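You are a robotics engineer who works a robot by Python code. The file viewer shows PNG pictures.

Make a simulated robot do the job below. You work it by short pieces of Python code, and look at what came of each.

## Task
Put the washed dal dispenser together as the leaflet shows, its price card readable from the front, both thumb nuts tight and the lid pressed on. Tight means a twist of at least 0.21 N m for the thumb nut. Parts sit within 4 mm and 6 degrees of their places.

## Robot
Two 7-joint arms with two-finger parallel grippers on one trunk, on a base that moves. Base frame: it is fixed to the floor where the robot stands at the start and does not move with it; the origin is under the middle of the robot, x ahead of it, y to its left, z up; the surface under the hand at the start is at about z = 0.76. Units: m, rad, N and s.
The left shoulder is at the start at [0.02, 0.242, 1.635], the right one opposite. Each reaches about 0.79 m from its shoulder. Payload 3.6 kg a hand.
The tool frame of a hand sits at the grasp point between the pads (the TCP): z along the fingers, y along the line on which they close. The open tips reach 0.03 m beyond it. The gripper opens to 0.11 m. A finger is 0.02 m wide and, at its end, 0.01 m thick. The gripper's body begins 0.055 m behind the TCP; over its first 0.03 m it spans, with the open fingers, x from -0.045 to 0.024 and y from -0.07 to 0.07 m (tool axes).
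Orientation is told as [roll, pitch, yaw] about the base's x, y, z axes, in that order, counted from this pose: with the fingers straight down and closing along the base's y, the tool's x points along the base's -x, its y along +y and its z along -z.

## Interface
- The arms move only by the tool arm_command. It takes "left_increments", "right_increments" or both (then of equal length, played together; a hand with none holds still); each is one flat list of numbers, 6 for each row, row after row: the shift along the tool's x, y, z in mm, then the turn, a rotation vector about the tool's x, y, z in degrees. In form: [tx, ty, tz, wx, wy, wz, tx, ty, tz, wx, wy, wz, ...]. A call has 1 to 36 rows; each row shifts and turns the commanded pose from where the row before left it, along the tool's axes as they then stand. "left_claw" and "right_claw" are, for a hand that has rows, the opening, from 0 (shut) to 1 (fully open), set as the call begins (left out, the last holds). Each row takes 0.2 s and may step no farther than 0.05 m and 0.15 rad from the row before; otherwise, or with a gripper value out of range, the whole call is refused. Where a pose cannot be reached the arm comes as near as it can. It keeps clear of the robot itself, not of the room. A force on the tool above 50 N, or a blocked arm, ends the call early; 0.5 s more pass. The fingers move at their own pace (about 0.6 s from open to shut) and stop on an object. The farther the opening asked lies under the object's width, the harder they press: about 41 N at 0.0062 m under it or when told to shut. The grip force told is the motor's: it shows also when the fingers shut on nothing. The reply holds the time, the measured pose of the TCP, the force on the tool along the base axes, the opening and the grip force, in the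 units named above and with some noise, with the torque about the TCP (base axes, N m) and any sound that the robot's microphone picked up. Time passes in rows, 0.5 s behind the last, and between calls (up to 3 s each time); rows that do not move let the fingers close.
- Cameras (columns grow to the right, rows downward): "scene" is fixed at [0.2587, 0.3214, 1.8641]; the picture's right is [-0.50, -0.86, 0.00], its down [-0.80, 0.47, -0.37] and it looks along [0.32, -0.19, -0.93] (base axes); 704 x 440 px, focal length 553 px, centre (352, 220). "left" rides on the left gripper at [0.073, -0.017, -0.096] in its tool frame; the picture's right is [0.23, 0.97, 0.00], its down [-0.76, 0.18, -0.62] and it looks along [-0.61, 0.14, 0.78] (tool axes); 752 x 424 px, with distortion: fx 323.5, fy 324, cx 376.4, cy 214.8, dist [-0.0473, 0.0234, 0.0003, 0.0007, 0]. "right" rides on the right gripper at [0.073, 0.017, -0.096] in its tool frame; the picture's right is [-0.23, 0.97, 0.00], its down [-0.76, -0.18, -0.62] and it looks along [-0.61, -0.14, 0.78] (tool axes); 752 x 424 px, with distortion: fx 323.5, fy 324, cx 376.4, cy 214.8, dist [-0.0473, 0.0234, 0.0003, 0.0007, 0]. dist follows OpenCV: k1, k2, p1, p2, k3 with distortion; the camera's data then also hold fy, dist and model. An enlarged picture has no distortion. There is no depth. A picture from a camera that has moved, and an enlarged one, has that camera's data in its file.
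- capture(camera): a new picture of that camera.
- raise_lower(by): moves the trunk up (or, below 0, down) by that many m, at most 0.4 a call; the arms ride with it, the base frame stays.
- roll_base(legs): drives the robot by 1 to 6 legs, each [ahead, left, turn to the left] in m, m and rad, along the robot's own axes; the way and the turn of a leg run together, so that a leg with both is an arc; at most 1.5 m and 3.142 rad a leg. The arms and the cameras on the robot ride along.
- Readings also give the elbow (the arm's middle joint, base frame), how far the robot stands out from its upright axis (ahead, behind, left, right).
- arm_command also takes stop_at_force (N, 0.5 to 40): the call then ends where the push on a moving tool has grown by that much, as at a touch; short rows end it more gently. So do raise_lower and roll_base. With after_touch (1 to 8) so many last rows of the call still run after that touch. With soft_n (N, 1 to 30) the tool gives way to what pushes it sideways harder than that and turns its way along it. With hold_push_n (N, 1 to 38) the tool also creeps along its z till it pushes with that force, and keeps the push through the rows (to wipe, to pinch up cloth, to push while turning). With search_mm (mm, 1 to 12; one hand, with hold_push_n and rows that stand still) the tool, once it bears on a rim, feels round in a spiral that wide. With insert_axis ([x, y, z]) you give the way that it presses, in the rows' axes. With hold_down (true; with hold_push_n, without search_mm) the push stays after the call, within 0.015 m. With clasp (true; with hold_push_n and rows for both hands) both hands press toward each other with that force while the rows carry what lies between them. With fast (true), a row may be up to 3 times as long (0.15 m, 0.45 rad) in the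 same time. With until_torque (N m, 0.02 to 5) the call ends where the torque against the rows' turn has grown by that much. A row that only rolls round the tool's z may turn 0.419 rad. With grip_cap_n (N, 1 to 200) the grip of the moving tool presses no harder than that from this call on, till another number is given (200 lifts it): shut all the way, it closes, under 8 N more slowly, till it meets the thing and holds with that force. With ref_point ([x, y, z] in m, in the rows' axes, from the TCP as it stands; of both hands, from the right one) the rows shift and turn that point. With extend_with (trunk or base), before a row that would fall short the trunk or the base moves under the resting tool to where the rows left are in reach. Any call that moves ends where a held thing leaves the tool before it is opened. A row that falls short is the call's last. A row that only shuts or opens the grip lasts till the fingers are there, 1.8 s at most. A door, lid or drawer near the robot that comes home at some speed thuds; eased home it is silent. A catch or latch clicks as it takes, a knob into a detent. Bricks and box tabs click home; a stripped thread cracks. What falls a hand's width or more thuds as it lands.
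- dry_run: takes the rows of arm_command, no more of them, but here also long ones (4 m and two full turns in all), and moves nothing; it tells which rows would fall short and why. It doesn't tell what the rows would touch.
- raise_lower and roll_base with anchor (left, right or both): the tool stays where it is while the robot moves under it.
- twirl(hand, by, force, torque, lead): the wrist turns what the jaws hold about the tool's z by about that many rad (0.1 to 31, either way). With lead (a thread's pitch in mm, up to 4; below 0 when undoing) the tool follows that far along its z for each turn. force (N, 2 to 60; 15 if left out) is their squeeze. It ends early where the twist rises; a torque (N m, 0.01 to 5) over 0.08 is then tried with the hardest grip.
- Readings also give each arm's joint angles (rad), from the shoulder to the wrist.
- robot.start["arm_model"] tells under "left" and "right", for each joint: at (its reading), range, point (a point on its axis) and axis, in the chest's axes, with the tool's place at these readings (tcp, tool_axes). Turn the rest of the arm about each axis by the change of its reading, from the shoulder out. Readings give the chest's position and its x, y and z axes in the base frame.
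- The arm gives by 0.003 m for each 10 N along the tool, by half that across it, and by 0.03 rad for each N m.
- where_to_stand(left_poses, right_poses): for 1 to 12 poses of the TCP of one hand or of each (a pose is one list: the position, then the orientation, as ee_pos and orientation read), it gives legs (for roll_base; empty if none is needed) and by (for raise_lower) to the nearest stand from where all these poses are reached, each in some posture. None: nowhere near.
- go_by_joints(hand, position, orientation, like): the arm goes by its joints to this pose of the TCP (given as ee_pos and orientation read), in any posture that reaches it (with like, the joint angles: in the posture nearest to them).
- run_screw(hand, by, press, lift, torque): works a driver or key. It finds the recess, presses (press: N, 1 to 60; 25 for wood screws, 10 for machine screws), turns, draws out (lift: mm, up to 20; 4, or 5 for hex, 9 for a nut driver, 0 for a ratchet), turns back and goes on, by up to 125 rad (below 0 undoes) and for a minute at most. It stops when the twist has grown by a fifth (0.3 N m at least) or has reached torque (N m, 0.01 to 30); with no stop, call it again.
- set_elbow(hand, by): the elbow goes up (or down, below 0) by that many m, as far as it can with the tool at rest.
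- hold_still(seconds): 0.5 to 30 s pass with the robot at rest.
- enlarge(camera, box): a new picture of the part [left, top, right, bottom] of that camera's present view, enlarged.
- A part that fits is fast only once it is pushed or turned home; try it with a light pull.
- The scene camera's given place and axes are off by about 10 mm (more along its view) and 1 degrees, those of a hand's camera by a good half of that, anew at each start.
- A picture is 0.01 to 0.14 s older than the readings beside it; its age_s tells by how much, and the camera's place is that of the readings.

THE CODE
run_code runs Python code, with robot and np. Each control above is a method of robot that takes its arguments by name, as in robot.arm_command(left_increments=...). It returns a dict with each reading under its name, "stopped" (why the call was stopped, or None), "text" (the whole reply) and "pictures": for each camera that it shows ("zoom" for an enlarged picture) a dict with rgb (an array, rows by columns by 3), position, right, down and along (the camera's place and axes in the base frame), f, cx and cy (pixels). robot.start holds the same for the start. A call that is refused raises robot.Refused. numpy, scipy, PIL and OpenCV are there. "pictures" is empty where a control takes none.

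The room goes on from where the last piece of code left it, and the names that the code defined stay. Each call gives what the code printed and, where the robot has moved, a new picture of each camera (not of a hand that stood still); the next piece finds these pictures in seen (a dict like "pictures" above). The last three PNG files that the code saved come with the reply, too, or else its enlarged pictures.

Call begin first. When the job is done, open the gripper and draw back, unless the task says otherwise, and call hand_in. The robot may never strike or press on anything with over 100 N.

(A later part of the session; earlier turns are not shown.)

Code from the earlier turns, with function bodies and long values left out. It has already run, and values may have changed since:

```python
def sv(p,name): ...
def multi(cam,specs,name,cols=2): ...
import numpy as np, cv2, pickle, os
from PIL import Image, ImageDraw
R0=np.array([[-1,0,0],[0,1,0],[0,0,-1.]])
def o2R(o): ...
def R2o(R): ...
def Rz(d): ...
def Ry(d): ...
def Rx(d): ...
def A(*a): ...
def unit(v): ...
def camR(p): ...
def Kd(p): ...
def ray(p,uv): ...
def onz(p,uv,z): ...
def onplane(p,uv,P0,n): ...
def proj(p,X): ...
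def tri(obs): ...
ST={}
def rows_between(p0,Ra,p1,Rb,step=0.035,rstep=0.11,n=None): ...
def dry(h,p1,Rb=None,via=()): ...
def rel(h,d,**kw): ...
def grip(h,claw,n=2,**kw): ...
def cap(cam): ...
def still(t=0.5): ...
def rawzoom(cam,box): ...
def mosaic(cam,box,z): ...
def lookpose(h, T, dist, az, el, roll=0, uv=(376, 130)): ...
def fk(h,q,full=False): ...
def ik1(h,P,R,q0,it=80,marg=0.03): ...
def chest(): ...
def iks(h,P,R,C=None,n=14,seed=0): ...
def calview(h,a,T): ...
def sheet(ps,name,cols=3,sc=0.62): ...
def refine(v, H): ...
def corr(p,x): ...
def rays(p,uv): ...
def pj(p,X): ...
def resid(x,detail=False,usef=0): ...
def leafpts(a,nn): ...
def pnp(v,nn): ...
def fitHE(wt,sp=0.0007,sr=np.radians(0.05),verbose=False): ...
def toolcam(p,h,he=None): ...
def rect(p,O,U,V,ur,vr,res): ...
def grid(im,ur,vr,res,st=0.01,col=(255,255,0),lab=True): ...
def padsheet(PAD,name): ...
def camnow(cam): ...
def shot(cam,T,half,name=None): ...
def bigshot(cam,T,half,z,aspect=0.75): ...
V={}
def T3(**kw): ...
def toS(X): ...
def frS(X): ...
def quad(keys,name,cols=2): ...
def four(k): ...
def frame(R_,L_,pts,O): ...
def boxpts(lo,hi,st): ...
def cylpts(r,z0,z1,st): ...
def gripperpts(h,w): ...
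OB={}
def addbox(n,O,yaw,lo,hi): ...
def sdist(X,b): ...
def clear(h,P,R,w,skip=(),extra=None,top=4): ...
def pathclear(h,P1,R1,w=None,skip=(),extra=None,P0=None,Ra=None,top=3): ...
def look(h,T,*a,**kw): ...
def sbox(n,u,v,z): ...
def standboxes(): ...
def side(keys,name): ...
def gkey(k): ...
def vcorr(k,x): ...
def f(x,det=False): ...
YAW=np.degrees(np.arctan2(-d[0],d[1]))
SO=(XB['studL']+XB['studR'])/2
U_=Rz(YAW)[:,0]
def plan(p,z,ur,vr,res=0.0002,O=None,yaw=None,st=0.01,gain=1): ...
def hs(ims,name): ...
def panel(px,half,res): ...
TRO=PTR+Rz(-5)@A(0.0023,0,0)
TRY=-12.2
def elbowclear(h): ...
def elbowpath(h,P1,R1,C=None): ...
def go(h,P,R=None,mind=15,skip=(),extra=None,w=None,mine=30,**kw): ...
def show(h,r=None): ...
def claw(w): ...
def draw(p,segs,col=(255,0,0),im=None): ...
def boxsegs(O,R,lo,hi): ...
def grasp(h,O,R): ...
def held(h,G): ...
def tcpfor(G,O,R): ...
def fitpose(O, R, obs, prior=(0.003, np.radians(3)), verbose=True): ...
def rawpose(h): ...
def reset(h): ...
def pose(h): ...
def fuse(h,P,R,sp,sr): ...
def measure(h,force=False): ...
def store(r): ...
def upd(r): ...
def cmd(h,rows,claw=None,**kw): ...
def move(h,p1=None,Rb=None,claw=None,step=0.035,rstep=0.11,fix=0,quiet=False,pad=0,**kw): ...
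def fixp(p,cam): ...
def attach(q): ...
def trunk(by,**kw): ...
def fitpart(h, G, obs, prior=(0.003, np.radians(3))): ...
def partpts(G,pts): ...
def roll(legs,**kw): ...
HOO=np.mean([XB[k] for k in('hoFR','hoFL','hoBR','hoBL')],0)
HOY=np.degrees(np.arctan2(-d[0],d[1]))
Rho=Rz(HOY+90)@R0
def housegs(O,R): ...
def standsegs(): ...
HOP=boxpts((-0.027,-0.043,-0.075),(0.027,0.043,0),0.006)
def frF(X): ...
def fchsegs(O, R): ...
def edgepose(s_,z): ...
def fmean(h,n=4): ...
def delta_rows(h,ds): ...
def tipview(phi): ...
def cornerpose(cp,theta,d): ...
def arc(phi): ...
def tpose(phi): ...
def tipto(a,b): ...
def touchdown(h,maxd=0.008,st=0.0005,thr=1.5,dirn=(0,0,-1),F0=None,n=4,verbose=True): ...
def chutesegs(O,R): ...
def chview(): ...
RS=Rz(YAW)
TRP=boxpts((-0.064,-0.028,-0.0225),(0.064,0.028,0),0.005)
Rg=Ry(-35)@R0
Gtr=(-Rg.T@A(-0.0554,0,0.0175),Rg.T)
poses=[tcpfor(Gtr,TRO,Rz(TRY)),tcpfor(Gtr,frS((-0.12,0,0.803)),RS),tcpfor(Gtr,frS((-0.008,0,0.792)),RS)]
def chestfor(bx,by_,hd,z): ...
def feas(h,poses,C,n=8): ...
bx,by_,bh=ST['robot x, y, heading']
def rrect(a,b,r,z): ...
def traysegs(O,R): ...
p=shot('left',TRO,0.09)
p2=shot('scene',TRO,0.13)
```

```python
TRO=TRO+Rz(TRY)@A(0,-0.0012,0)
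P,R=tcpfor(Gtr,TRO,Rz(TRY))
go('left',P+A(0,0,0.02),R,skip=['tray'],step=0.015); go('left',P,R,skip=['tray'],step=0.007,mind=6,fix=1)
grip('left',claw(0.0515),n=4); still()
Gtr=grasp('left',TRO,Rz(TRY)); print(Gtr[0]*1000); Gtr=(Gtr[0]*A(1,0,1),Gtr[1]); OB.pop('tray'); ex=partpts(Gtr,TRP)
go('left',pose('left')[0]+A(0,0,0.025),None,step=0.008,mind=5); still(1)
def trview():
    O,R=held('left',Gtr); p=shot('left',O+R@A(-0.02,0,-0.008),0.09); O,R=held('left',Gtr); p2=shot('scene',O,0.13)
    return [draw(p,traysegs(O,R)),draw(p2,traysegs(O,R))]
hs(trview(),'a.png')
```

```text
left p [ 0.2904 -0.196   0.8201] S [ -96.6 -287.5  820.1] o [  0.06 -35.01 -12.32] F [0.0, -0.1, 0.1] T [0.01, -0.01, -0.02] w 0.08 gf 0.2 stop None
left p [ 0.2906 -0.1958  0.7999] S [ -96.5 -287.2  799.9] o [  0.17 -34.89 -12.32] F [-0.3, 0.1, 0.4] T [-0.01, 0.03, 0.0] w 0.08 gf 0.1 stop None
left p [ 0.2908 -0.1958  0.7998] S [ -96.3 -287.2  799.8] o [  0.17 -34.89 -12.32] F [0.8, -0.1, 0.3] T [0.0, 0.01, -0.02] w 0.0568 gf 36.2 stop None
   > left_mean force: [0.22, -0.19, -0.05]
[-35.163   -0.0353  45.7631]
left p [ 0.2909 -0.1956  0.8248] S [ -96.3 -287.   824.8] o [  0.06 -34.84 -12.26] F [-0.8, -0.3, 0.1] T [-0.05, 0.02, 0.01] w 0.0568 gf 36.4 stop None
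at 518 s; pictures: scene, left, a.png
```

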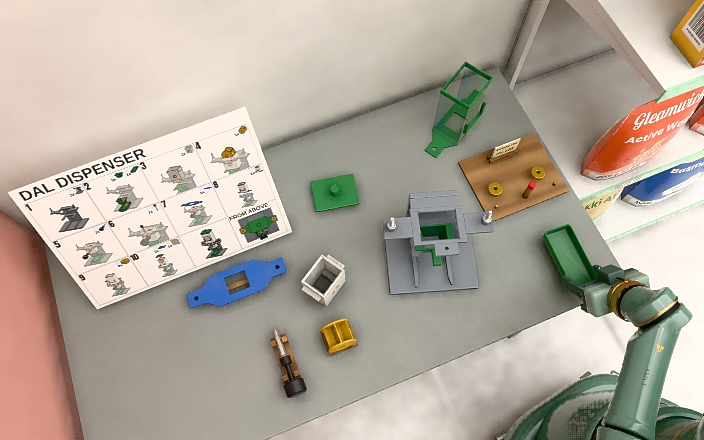

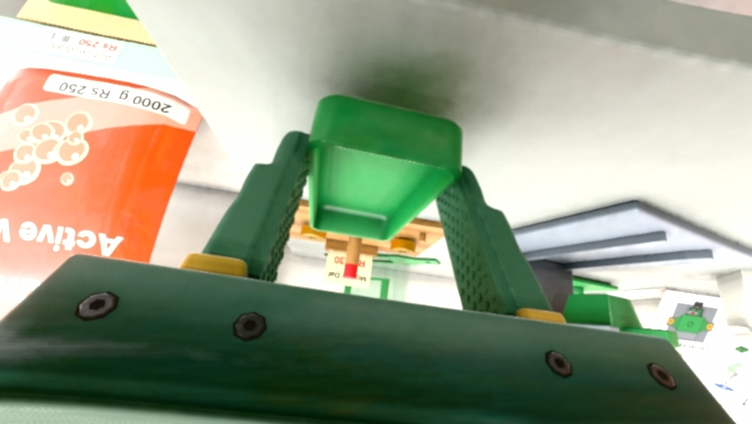

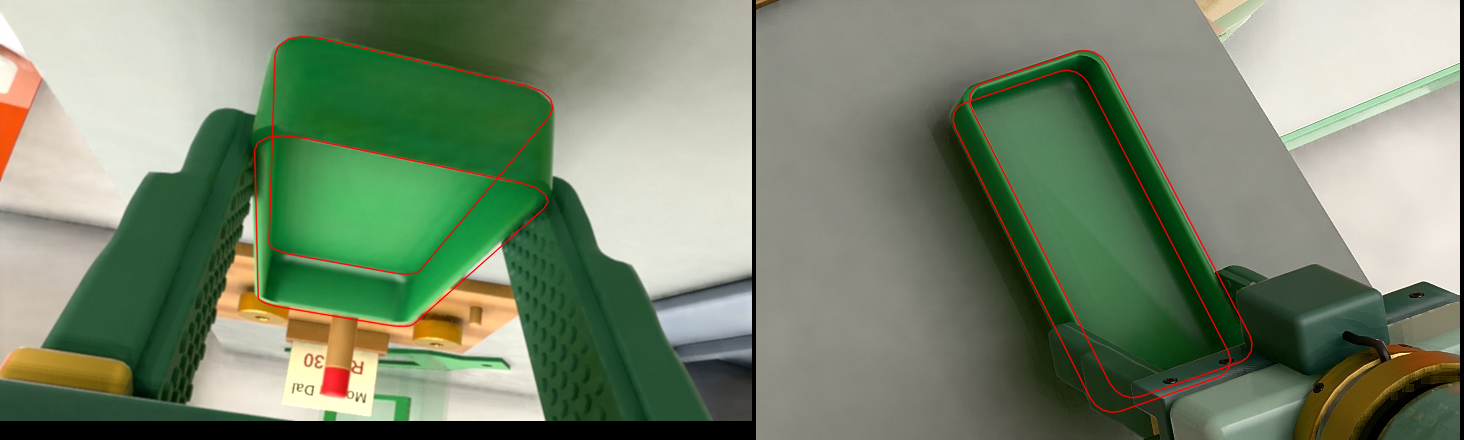

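```python
go('left',*tcpfor(Gtr,A(0.345,-0.05,0.808),Rz(-18)),extra=ex,step=0.018,mind=6)
go('left',*tcpfor(Gtr,frS((-0.145,0,0.806)),RS),extra=ex,step=0.018,mind=5)
go('left',*tcpfor(Gtr,frS((-0.143,0,0.7945)),RS),extra=ex,step=0.006,mind=1,fix=1); still()
O,R=held('left',Gtr); p=shot('left',frS((-0.12,0,0.785)),0.10); O,R=held('left',Gtr); p2=shot('scene',frS((-0.10,0,0.785)),0.12)
hs([draw(p,standsegs(),(255,255,0),draw(p,traysegs(O,R))),draw(p2,standsegs(),(255,255,0),draw(p2,traysegs(O,R)))],'a.png'); print(toS(O)*1000)
Pf,Rf=tcpfor(Gtr,frS((-0.007,0,0.792)),RS); print(pathclear('left',Pf,Rf,0.066,top=6),dry('left',Pf,Rf))
```

```text
left p [ 0.2928 -0.033   0.8247] S [-168.3 -141.1  824.7] o [ -0.23 -35.01 -17.65] F [-0.1, 0.5, -0.7] T [0.05, 0.02, -0.02] w 0.0568 gf 35.7 stop None
left p [0.327  0.1068 0.8241] S [-201.2   -0.9  824.1] o [ -0.4  -35.18 -26.59] F [-0.2, -0.2, -0.8] T [0.04, 0.05, -0.06] w 0.0568 gf 36.3 stop None
left p [0.3303 0.1067 0.8119] S [-198.2    0.4  811.9] o [  0.23 -35.24 -27.1 ] F [-0.5, 0.0, -0.6] T [-0.04, 0.05, 0.02] w 0.0568 gf 36.5 stop None
[-143.3816    0.3865  794.5611]
[(1.0, 'fing', 's_rail-1', 1.0), (1.1, 'fing', 's_rail1', 1.0), (9.0, 'fing', 's_base', 1.0), (15.0, 'body', 's_tab', 1.0), (19.2, 'fing', 'table', 0.92), (82.1, 'body', 'table', 0.08)] every row is in reach
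at 525 s; pictures: scene, left, a.png
```

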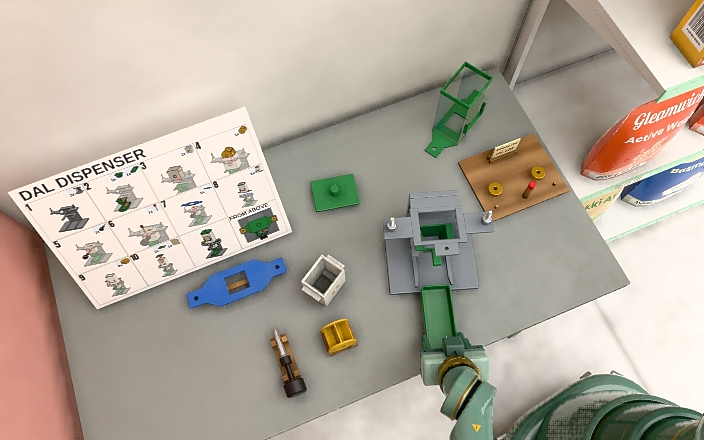

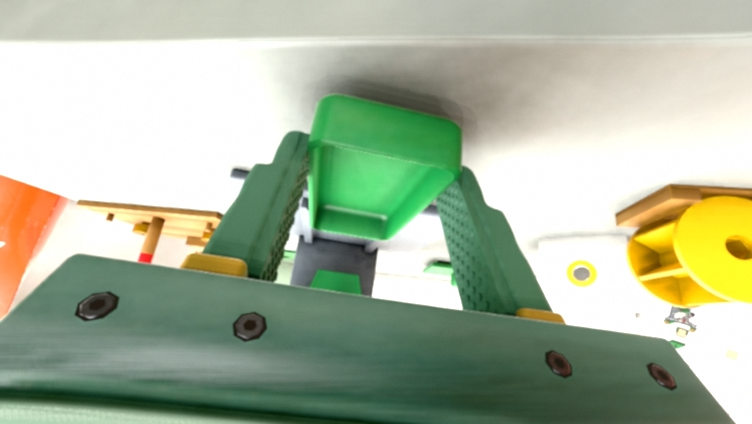

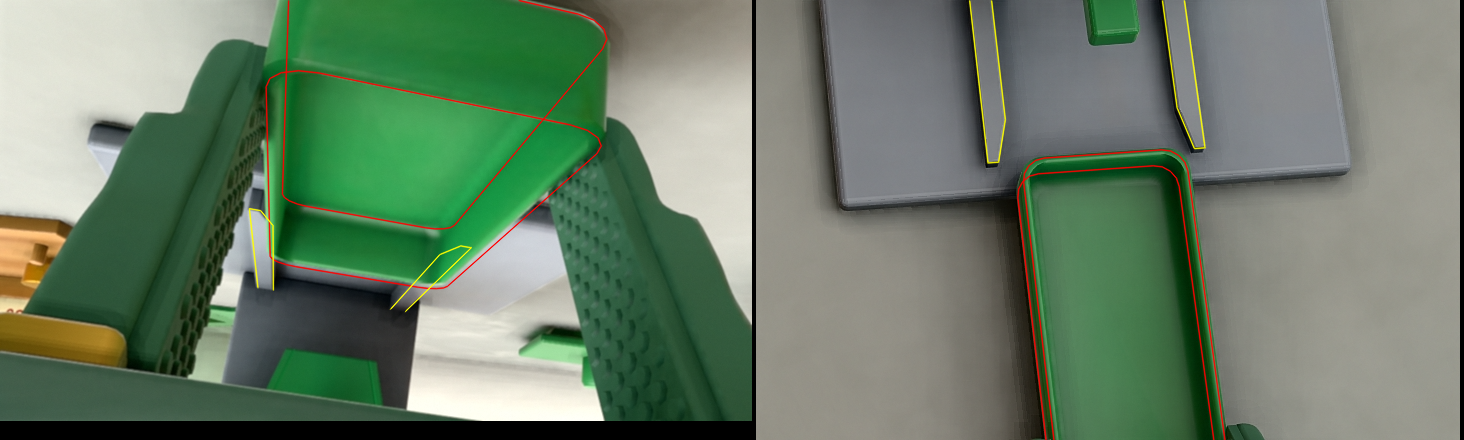

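```python
F0=fmean('left',6)
r=move('left',*tcpfor(Gtr,frS((-0.06,0,0.7945)),RS),step=0.005,stop_at_force=4); assert not r['stopped']
r=move('left',*tcpfor(Gtr,frS((-0.0115,0,0.794)),RS),step=0.004,stop_at_force=4,pad=3); assert not r['stopped']
touchdown('left',maxd=0.007,st=0.0007,thr=1.5,dirn=U_,F0=F0); print(toS(held('left',Gtr)[0])*1000)
cmd('left',delta_rows('left',[-U_*0.0011])+[[0]*6])
touchdown('left',maxd=0.005,st=0.0005,thr=1.0,F0=F0); print(toS(held('left',Gtr)[0])*1000)
grip('left',claw(0.067),n=3)
P,R=pose('left'); move('left',P-R[:,2]*0.05-U_*0.01,None,step=0.008); still()
Otr=frS((-0.008,0,0.7915)); p=shot('left',frS((-0.04,0,0.785)),0.09); p2=shot('scene',frS((-0.03,0,0.785)),0.11)
hs([draw(p,traysegs(Otr,RS)),draw(p2,standsegs(),(255,255,0),draw(p2,traysegs(Otr,RS)))],'a.png')
addbox('s_tray',SO,YAW,(-0.073,-0.029,0.769),(0.056,0.029,0.792))
```

```text
left p [0.4045 0.0688 0.8116] S [-114.9    0.3  811.6] o [  0.29 -34.84 -27.16] F [0.6, 0.5, -1.6] T [0.01, 0.05, -0.02] w 0.0568 gf 36.4 stop None
left p [0.4476 0.0471 0.8112] S [-66.6   0.4 811.2] o [  0.29 -34.84 -27.16] F [-1.0, 0.4, -0.8] T [-0.01, 0.03, 0.01] w 0.0568 gf 35.6 stop None
   > left_mean force: [-0.04, 0.03, -0.76]
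0.7:[-0.   0.3  0.2] 1.4:[-0.1  0.   0. ] 2.1:[-0.4 -0.2  0. ] 2.8:[-1.  -0.2 -0.1] 3.5:[-3.4 -0.7  0.7]
left p [0.4507 0.0454 0.8111] S [-63.1   0.3 811.1] o [  0.29 -34.84 -27.16] F [-3.7, 0.8, 0.2] T [0.01, 0.02, 0.06] w 0.0568 gf 36.1 stop None
[ -8.0661   0.343  793.7203]
0.5:[-0.7 -0.1  0.7] 1.0:[-0.9 -0.5  1.3]
left p [0.4495 0.0462 0.8101] S [-64.6   0.5 810.1] o [  0.29 -34.84 -27.22] F [-1.6, 0.0, 1.2] T [0.01, -0.04, 0.0] w 0.0568 gf 36.1 stop None
[ -9.5569   0.5413 792.6764]
left p [0.4495 0.0462 0.8101] S [-64.6   0.5 810.1] o [  0.29 -34.84 -27.22] F [0.8, 0.5, 0.1] T [0.01, -0.02, -0.01] w 0.0669 gf 0.1 stop None
   > left_mean force: [-0.08, -0.08, 0.03]
left p [0.4152 0.064  0.851 ] S [-103.2    0.8  851. ] o [  0.29 -34.84 -27.1 ] F [-0.2, 0.8, 0.2] T [0.0, 0.01, -0.01] w 0.0669 gf 0.1 stop None
at 545 s; pictures: scene, left, a.png
```

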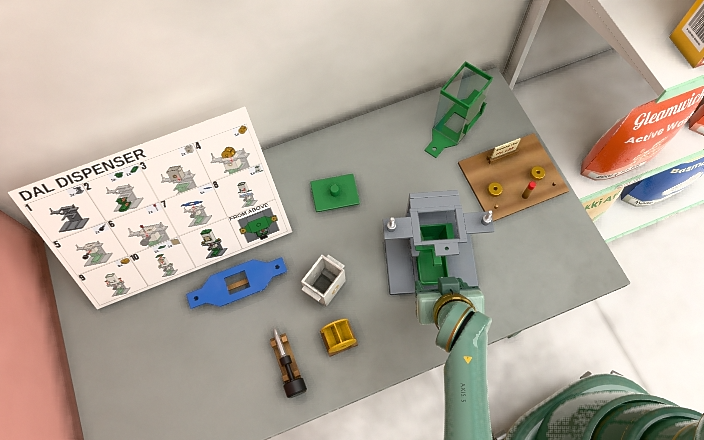

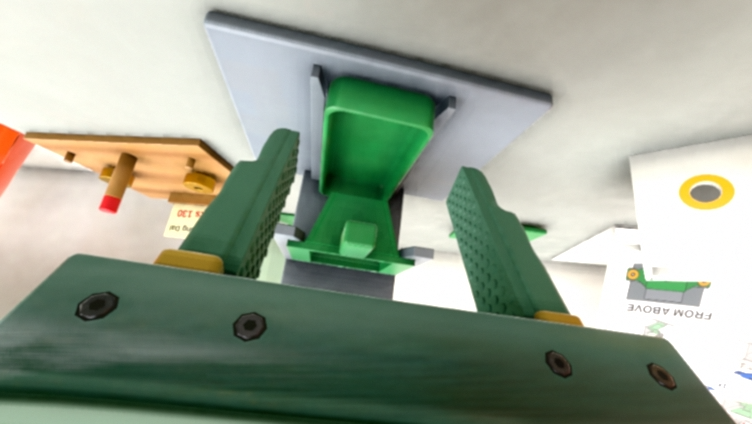

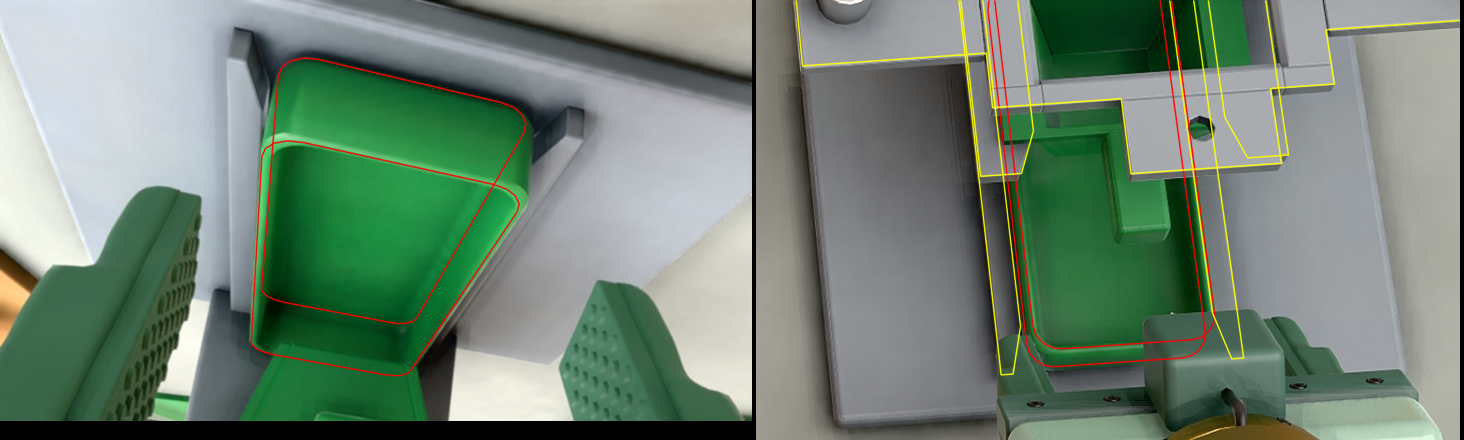

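```python
go('left',A(0.33,0.08,0.90),None)
go('left',A(0.30,0.02,0.93),Rz(60)@R0); print(ST['left_joint angles'])
trunk(0.07)
go('right',A(0.20,-0.44,0.97),Ry(-20)@R0)
bx,by_,bh=ST['robot x, y, heading']
roll([[0,-0.04-by_,-bh],[0.035-bx,0,0]])
go('right',A(0.34,-0.28,1.0),Ry(-25)@R0); print(ST['right_elbow'])
go('left',HOO+A(0,0,0.085),Rho,claw=claw(0.072),w=0.072)
trunk(-0.04); still()
p=shot('left',HOO-A(0,0,0.02),0.1); Image.fromarray(draw(p,housegs(HOO,Rz(HOY)))).save('a.png')
```

```text
left p [0.3301 0.0799 0.8999] S [-186.2  -23.5  899.9] o [  0.17 -35.01 -27.16] F [0.3, 0.7, 0.2] T [0.01, -0.01, 0.04] w 0.0669 gf 0.1 stop None
left p [0.2999 0.02   0.9311] S [-186.   -90.6  931.1] o [ 0.29  0.   60.22] F [0.0, 0.3, -0.1] T [0.0, 0.03, -0.04] w 0.0669 gf 0.1 stop None
[0.705, 0.691, -0.962, 1.855, 1.609, -2.068, 2.66]
trunk [-0.0904, -0.1884, 1.3766] L [0.2995, 0.0195, 0.9996] [0.1223, 0.2512, 1.2267] (199, 'lshelf') R [0.198, -0.5211, 0.9291] [-0.1082, -0.4417, 1.0642] (193, 'shelf') None
right p [ 0.1998 -0.4393  0.9694] S [ -67.1 -545.5  969.4] o [ -0.06 -20.     0.11] F [0.4, -0.2, 1.3] T [0.01, -0.03, 0.03] w 0.1098 gf 0.2 stop None
base [0.0367, -0.0461, -0.003] stands out [0.464, 0.301, 0.509, 0.319] chest [0.0447, -0.0439, 1.3759] L [0.4371, 0.1647, 1.0005] [0.2613, 0.3963, 1.2297] (188, 'lshelf') R [0.3337, -0.2937, 0.9708] [-0.0089, -0.2661, 1.0717] (132, 'shelf') None
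right p [ 0.3402 -0.2801  0.9996] S [ -14.2 -339.9  999.6] o [  0.06 -24.92  -0.29] F [-0.2, 0.3, -0.7] T [-0.05, 0.0, -0.01] w 0.1098 gf 0.0 stop None
[-0.0127, -0.2656, 1.0717]
left p [0.5558 0.2371 0.9203] S [-56.3 218.8 920.3] o [  0.29   0.23 113.22] F [-0.5, -0.8, -1.1] T [0.03, 0.03, -0.02] w 0.0719 gf 0.0 stop None
trunk [0.0496, -0.0436, 1.3363] L [0.5566, 0.2366, 0.8817] [0.279, 0.3102, 1.1338] (128, 's_stud1') R [0.3409, -0.2797, 0.9607] [-0.012, -0.2648, 1.0335] (147, 'shelf') None
at 560 s; pictures: scene, right, left, a.png
```

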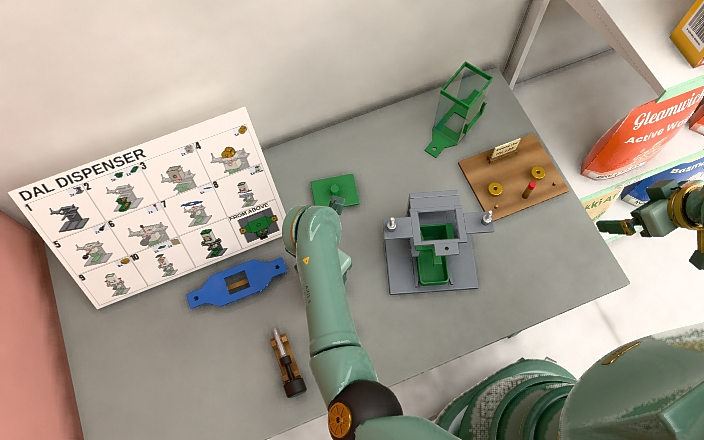

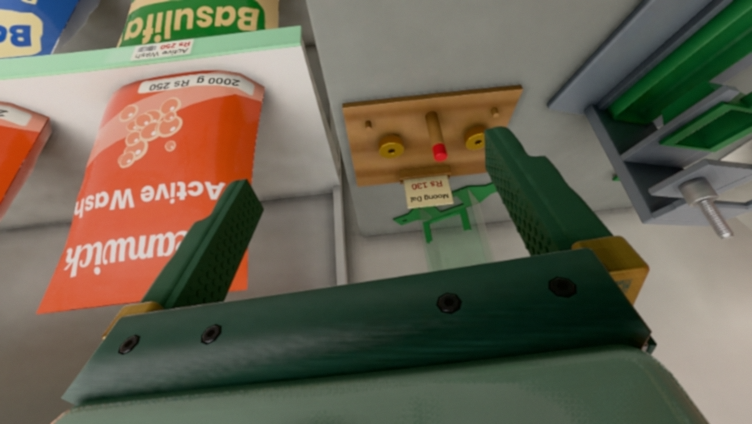

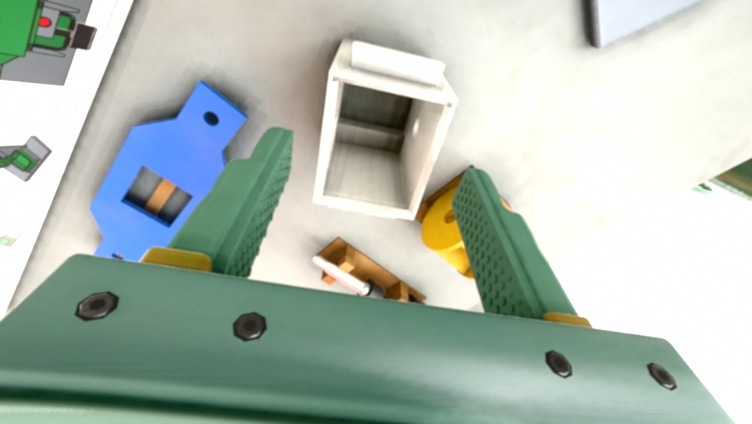

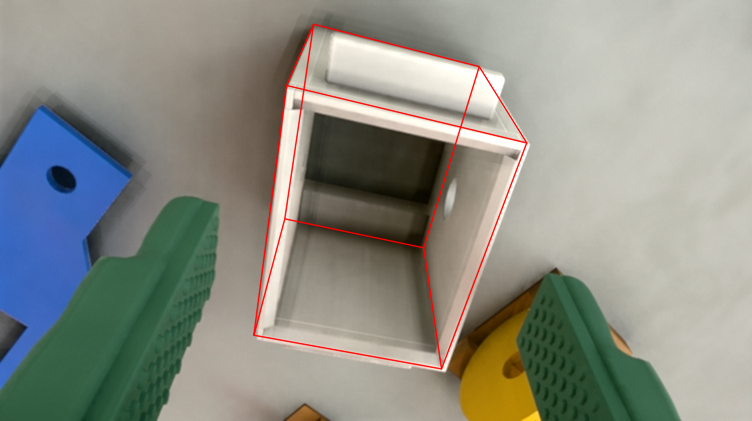

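```python
HOO2=HOO+Rz(HOY)@A(0,0.0008,0)
go('left',HOO2+A(0,0,0.018),Rho,skip=['housing'],fix=1,step=0.008)
grip('left',claw(0.0485),n=4); still()
Gho=grasp('left',HOO2,Rz(HOY)); print(Gho[0]*1000); Gho=(Gho[0]*A(1,0,1),Gho[1]); OB.pop('housing'); ex=partpts(Gho,HOP)
go('left',pose('left')[0]+A(0,0,0.03),None,step=0.01)
trunk(0.13)
go('left',*tcpfor(Gho,A(0.555,0.21,1.05),Rz(10)),extra=ex,step=0.018)
go('left',*tcpfor(Gho,frS((0,0,1.05)),RS),extra=ex,step=0.018,mind=10)
go('left',*tcpfor(Gho,frS((0,0,0.998)),RS),extra=ex,step=0.012,mind=5,fix=1); still()
O,R=held('left',Gho); p=shot('left',O+A(0,0,-0.04),0.125); O,R=held('left',Gho); p2=shot('scene',frS((0,0,0.93)),0.11)
def opening(z=0.913): return [frS([(-0.028,-0.0337,z),(0.028,-0.0337,z),(0.028,0.0337,z),(-0.028,0.0337,z),(-0.028,-0.0337,z)])]
hs([draw(p,standsegs()[1:2],(255,255,0),draw(p,housegs(O,R))),draw(p2,standsegs()[1:2],(255,255,0),draw(p2,housegs(O,R)))],'a.png'); print(toS(O)*1000)
```

```text
left p [0.5561 0.2384 0.8539] S [-56.6 220.2 853.9] o [ -0.11  -0.17 113.16] F [1.0, 0.2, -0.5] T [0.01, -0.01, -0.01] w 0.0719 gf 0.2 stop None
left p [0.5559 0.2382 0.8536] S [-56.6 219.9 853.6] o [ -0.11  -0.17 113.16] F [-0.2, 0.6, 0.8] T [-0.03, -0.02, -0.05] w 0.0534 gf 32.5 stop None
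   > left_mean force: [-0.24, 0.35, 0.57]
[ 0.4815 -0.3079 17.6101]
left p [0.5558 0.2384 0.8832] S [-56.8 220.  883.2] o [  0.    -0.17 113.16] F [1.0, 0.5, -1.2] T [-0.02, 0.05, 0.03] w 0.0534 gf 32.3 stop None
trunk [0.0362, -0.0436, 1.4653] L [0.5556, 0.2387, 1.0123] [0.2711, 0.2664, 1.2458] (220, 'lshelf') R [0.3397, -0.2803, 1.0891] [-0.0144, -0.2669, 1.1589] (149, 'shelf') None
left p [0.5544 0.2093 1.0676] S [ -44.9  193.4 1067.6] o [-0.17 -0.17 99.98] F [-0.5, -0.4, -1.4] T [0.03, -0.03, -0.01] w 0.0534 gf 32.3 stop None
left p [0.5071 0.0173 1.0674] S [  -0.1    0.9 1067.4] o [ 0.   -0.06 62.91] F [1.0, -0.3, -0.7] T [0.01, -0.01, -0.03] w 0.0534 gf 32.0 stop None
left p [0.5069 0.0167 1.0159] S [   0.1    0.2 1015.9] o [ 0.06  0.   62.97] F [0.3, 0.3, -1.3] T [0.0, 0.0, 0.05] w 0.0534 gf 32.6 stop None
[  0.0701  -0.2352 998.2876]
at 574 s; pictures: scene, right, left, a.png
```

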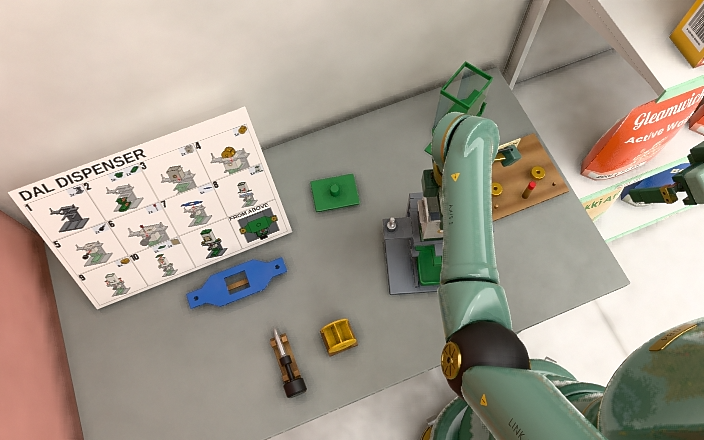

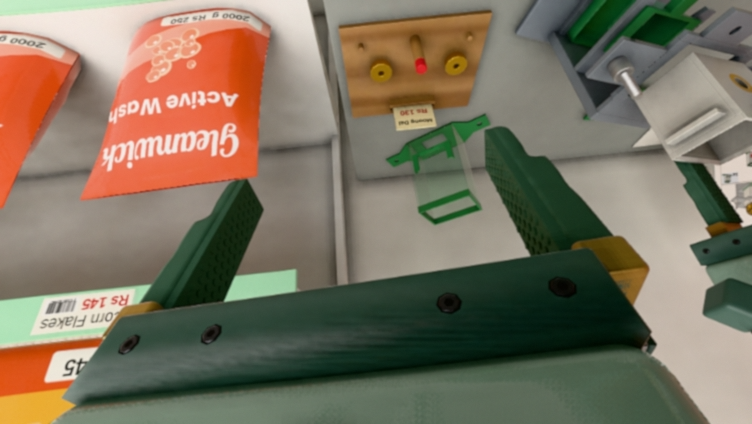

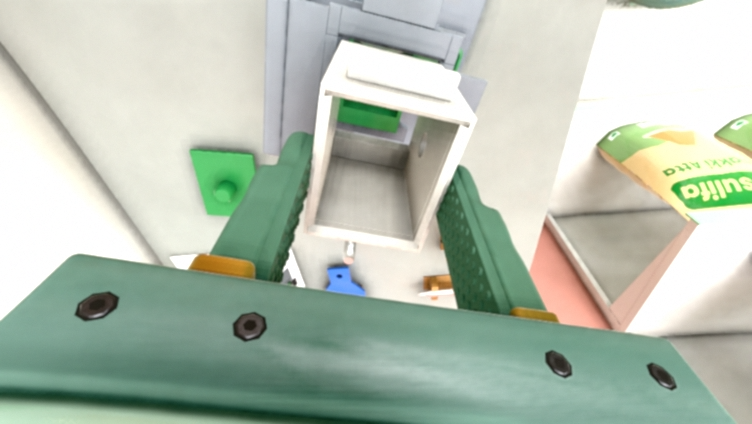

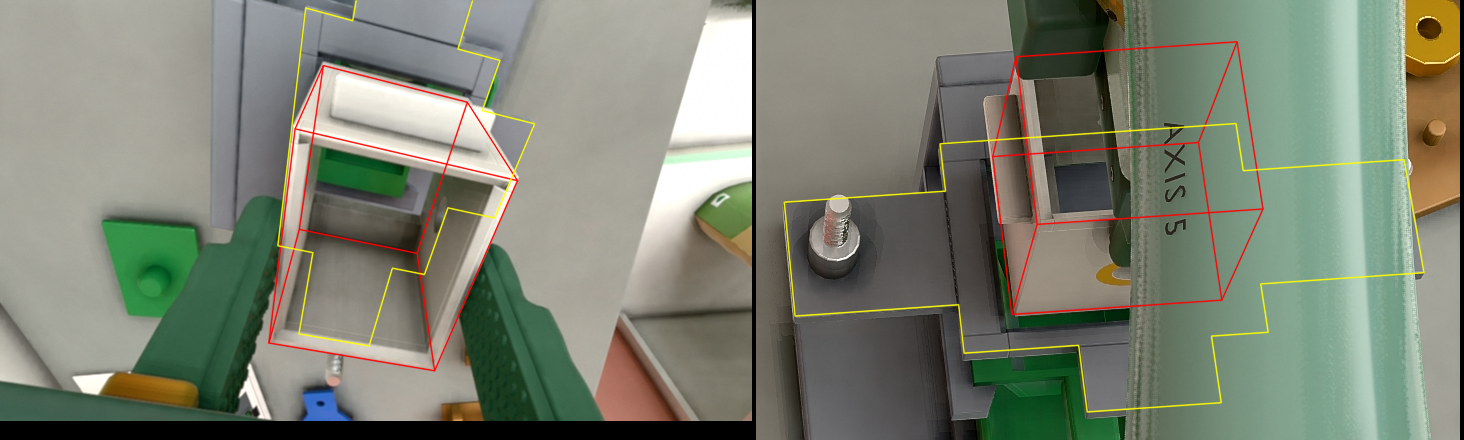

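```python
F0=fmean('left',6)
Pf,Rf=tcpfor(Gho,frS((0,0,0.9335)),RS); print(dry('left',Pf-A(0,0,0.005),Rf))
r=move('left',*tcpfor(Gho,frS((0,0,0.98)),RS),step=0.002,stop_at_force=4,pad=3); assert not r['stopped']
r=move('left',Pf,Rf,step=0.004,stop_at_force=4,pad=3); assert not r['stopped']
d,F=touchdown('left',maxd=0.007,st=0.0005,thr=1.5,F0=F0); O,R=held('left',Gho); print(toS(O)*1000)
p=shot('left',O+A(0,0,-0.01),0.09); O,R=held('left',Gho); p2=shot('scene',frS((0,0,0.92)),0.11)
hs([draw(p,housegs(O,R)),draw(p2,housegs(O,R))],'a.png')
```

```text
every row is in reach
left p [0.507  0.0174 0.9977] S [ -0.2   0.9 997.7] o [-0.23  0.06 62.85] F [0.4, 0.0, -1.2] T [-0.04, -0.06, -0.03] w 0.0534 gf 33.2 stop None
   > left_mean force: [0.51, -0.62, -0.87]
left p [0.5068 0.0171 0.9622] S [ -0.3   0.5 962.2] o [-0.11 -0.06 62.85] F [1.3, -0.4, 0.0] T [0.04, -0.04, 0.02] w 0.0534 gf 32.2 stop stopped in row 11 (left hand): the force on the tool changed by as much as was asked; the commanded pose now lies on the row's line, as far along as the tool got
Traceback (most recent call last):
  File "code104", line 5, in <module>
    r=move('left',Pf,Rf,step=0.004,stop_at_force=4,pad=3); assert not r['stopped']
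                                                                  ^^^^^^^^^^^^^^^^
AssertionError
at 580 s; pictures: scene, left
```

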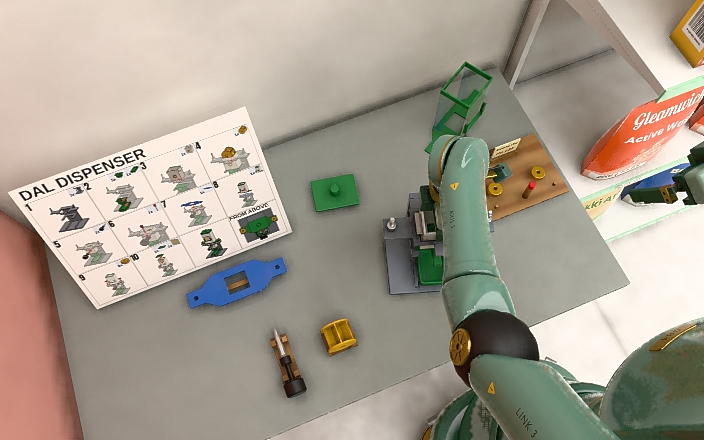

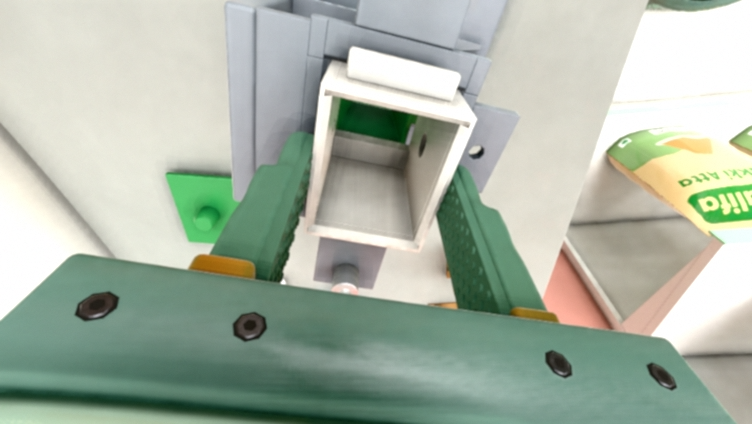

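```python
print(r['text'][-400:])
print((fmean('left',6)-F0)@RS)
d,F=touchdown('left',maxd=0.018,st=0.001,thr=1.5,F0=F0); O,R=held('left',Gho); print(toS(O)*1000)
p=shot('left',O+A(0,0,-0.01),0.09); O,R=held('left',Gho); p2=shot('scene',frS((0,0,0.92)),0.11)
hs([draw(p,housegs(O,R)),draw(p2,housegs(O,R))],'a.png')
```

```text
, 0.184]
robot x, y, heading: [0.0364, -0.0461, -0.003]
stands out: [0.535, 0.301, 0.303, 0.306]
chest position: [0.0359, -0.0436, 1.4654]
chest axes: [[0.9999, -0.0033, -0.01], [0.0033, 1.0, -0.0001], [0.01, 0.0, 0.9999]]
stops so far: 3
stopped in row 11 (left hand): the force on the tool changed by as much as was asked; the commanded pose now lies on the row's line, as far along as the tool got
[-0.3172  0.624   0.02  ]
1.0:[-0.1  1.5  0.8] 2.0:[-0.3  2.3  1.1] 3.0:[-0.3  2.4  0.8] 4.0:[-0.6  0.5  0.1] 5.0:[-0.1 -0.   0.3] 6.0:[-0.2 -0.2  0.2] 7.0:[-0.1 -0.  -0. ] 8.0:[-0.1 -0.3  0.1] 9.0:[ 0.  -0.2  0.2] 10.0:[-0.3 -0.2  0. ] 11.0:[0.3 1.2 0.2] 12.0:[-0.4  0.1  0.1] 13.0:[-0.2 -0.6  0.5] 14.0:[-0.4  0.9  0.2] 15.0:[ 0.1 -0.2  1.6]
left p [0.5074 0.0177 0.9475] S [ -0.    1.4 947.5] o [-0.11 -0.06 62.97] F [0.6, -0.4, 0.9] T [0.05, -0.07, -0.04] w 0.0534 gf 31.9 stop None
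[ -0.0049   0.8956 929.8992]
at 598 s; pictures: scene, left, a.png
```

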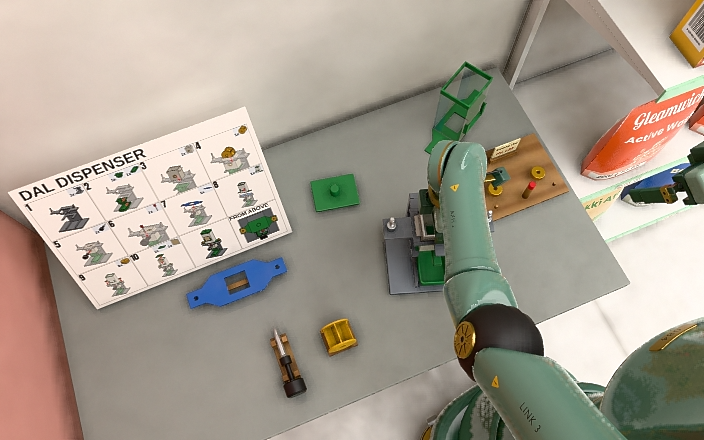

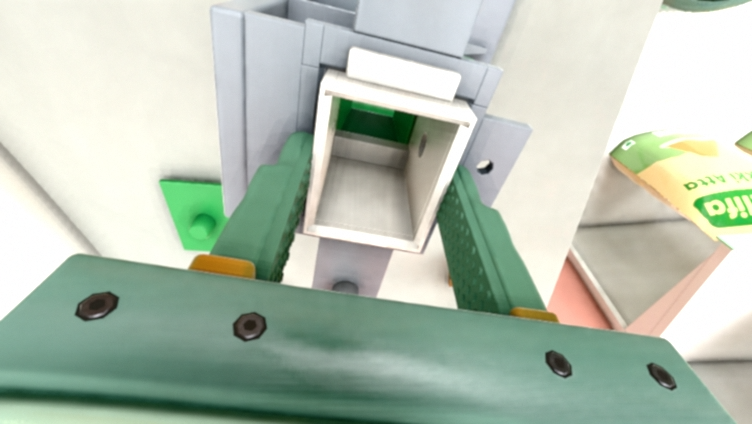

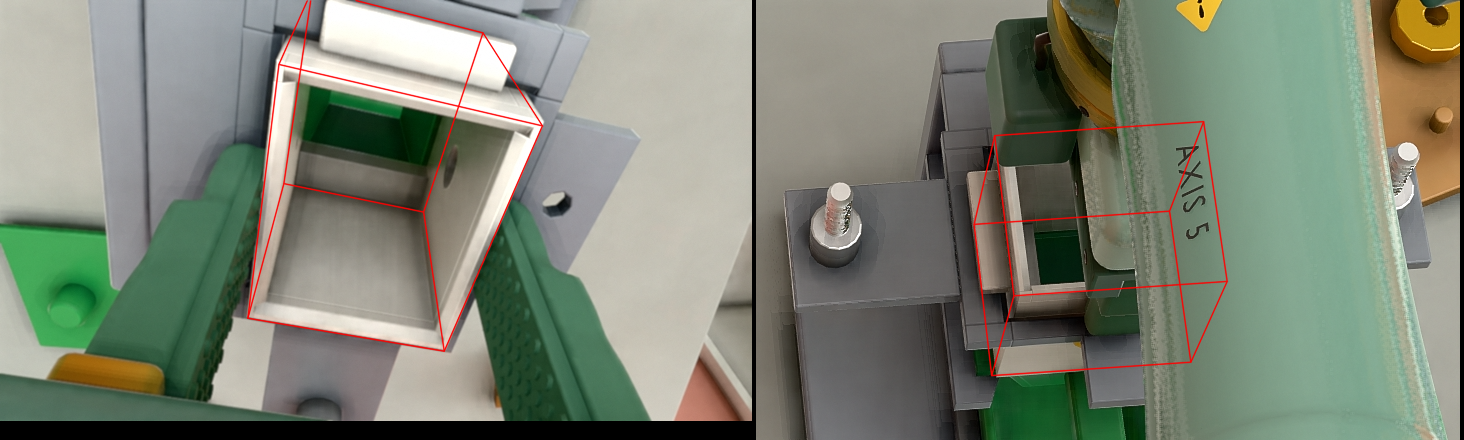

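```python
import inspect
print(OB.keys())
print(pose('left'))
```

```text
dict_keys(['s_base', 's_wall', 's_deck', 's_tab', 's_ears', 's_stud-1', 's_fork-1', 's_rail-1', 's_stud1', 's_fork1', 's_rail1', 'shelf', 'backwall', 'sidewall', 'leaflet', 'leaflet2', 'rotor', 'shaft', 'plate', 'lid', 'board', 'hopper', 'lshelf', 'reartable', 'tleg', 'table', 'floor', 'tleg2', 's_chute', 's_chandle', 's_tray'])
(array([0.5074, 0.0175, 0.9476]), array([[-0.4548, -0.8906,  0.0009],
       [-0.8906,  0.4548,  0.0004],
       [-0.0008, -0.0006, -1.    ]]))
at 598 s; pictures: none, as the robot has not moved
```

```python
r=grip('left',claw(0.068),3)
P,R=pose('left')
r=move('left',P+A([0,0,0.06]),R,step=0.01)
show('left',r)
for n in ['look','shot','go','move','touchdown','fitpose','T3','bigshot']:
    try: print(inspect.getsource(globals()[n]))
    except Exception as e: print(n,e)
```

```text
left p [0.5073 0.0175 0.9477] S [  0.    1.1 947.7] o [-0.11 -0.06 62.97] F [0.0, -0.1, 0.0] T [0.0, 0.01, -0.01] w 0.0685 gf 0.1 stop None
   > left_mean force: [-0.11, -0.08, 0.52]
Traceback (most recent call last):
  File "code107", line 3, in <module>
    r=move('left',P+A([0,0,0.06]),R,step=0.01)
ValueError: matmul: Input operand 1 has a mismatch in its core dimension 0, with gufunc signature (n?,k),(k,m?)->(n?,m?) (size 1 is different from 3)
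at 599 s; pictures: scene, left
```

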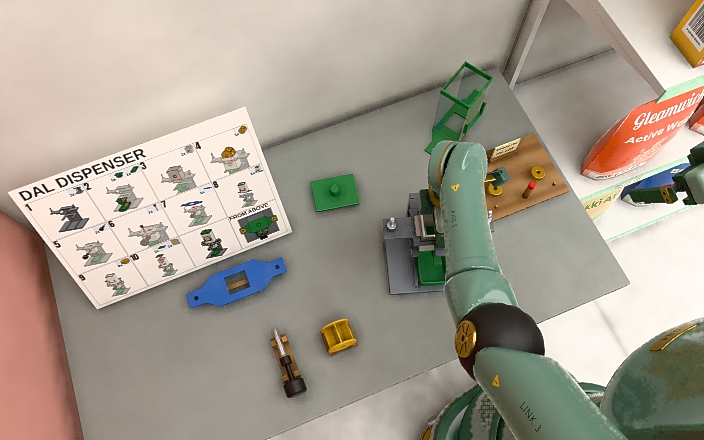

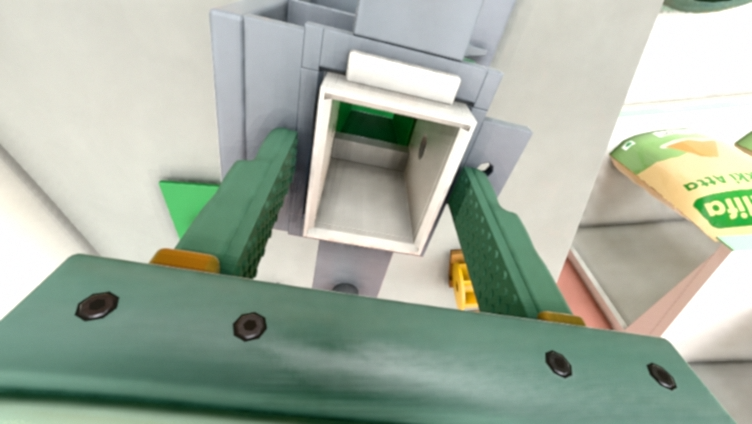

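```python
print(A(0,0,1), A([0,0,1]).shape)
P,R=pose('left')
r=move('left',P+A(0,0,0.06),R,step=0.01)
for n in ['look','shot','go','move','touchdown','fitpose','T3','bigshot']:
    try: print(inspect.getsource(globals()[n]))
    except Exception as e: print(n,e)
```

```text
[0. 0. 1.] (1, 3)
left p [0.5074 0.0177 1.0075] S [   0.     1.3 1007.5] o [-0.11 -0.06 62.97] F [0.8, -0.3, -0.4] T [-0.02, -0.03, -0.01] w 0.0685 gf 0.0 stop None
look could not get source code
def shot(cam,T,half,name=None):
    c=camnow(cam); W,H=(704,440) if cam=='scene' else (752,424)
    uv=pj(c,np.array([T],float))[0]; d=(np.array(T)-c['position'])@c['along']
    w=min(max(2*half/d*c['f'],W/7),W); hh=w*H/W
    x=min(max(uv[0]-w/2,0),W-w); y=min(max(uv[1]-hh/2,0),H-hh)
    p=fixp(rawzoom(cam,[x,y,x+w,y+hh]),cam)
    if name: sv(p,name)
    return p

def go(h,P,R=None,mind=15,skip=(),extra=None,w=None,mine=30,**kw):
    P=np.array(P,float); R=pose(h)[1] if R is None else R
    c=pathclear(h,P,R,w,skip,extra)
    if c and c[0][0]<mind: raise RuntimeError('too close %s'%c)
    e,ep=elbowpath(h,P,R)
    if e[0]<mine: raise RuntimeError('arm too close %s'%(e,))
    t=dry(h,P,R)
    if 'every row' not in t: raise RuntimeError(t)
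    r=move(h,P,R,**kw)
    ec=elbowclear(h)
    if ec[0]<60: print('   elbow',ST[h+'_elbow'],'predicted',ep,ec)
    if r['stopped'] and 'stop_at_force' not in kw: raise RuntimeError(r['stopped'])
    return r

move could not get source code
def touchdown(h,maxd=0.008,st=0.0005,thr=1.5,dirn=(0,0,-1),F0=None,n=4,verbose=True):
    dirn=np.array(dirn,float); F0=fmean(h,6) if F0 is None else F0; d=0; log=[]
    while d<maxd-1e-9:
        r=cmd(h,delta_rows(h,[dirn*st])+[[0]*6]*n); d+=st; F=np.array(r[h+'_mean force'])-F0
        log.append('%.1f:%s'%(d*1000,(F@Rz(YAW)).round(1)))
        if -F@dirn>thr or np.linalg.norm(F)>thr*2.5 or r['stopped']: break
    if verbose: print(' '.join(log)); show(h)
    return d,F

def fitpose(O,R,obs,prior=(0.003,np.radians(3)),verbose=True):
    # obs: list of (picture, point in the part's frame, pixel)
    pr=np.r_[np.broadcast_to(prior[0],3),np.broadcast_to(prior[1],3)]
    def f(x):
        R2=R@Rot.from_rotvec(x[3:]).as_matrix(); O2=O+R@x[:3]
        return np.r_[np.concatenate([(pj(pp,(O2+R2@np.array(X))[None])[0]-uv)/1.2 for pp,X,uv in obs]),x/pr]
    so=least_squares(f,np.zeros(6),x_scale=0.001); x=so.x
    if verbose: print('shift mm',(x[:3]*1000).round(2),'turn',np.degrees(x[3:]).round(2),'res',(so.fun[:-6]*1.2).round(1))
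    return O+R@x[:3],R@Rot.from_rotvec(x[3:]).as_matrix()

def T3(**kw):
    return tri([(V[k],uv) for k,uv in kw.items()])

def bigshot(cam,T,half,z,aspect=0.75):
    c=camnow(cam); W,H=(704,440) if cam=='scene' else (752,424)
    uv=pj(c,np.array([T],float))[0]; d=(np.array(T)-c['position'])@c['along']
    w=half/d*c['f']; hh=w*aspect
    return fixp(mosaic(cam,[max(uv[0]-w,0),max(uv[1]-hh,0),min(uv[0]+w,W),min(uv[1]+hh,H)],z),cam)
at 601 s; pictures: scene, left
```

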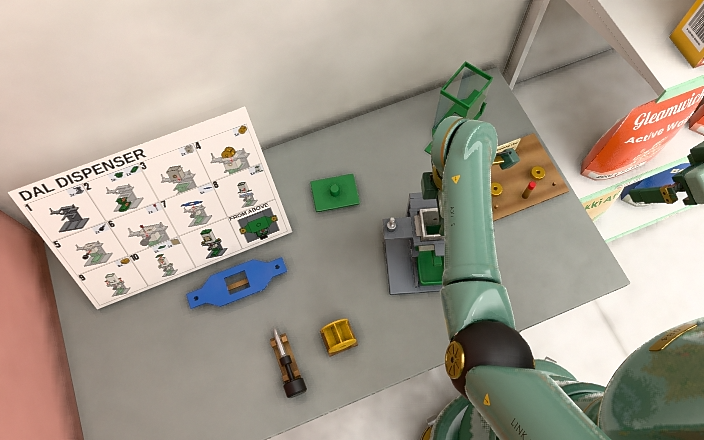

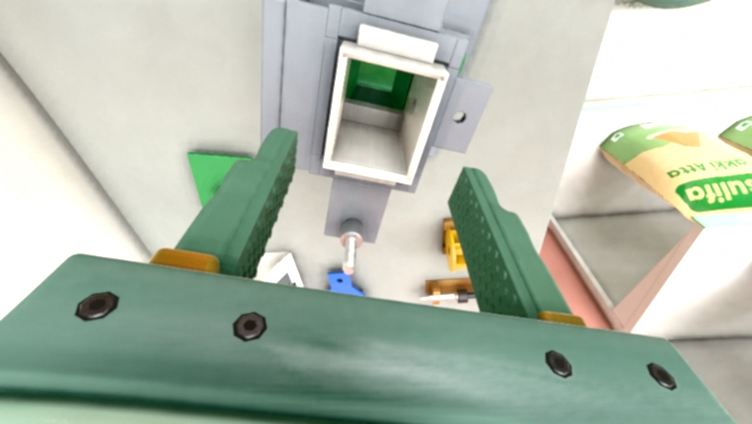

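```python
sbox('s_housing',(-0.031,0.028),(-0.043,0.043),(0.855,0.930))
print(OB['s_housing'], OB['s_deck'])
V['h1']=shot('left',frS(A(0,0,0.9)) if np.abs(frS(A(0,0,0.9))[2]-0.9)<0.01 else frS(A(0,0,900)),0.075,'h1.png')
p=rawzoom('scene',[190,110,300,190]); sv(p,'l4.png')
p=rawzoom('scene',[60,195,190,300]); sv(p,'l5.png')
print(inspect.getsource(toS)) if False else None
print(toS(A(0.5074,0.0177,1.0075)))
```

```text
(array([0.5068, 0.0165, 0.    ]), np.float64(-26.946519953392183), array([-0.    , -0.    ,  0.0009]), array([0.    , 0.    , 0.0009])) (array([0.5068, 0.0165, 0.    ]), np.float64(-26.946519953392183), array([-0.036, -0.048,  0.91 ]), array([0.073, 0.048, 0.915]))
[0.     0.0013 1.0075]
at 601 s; pictures: h1.png, l4.png, l5.png
```

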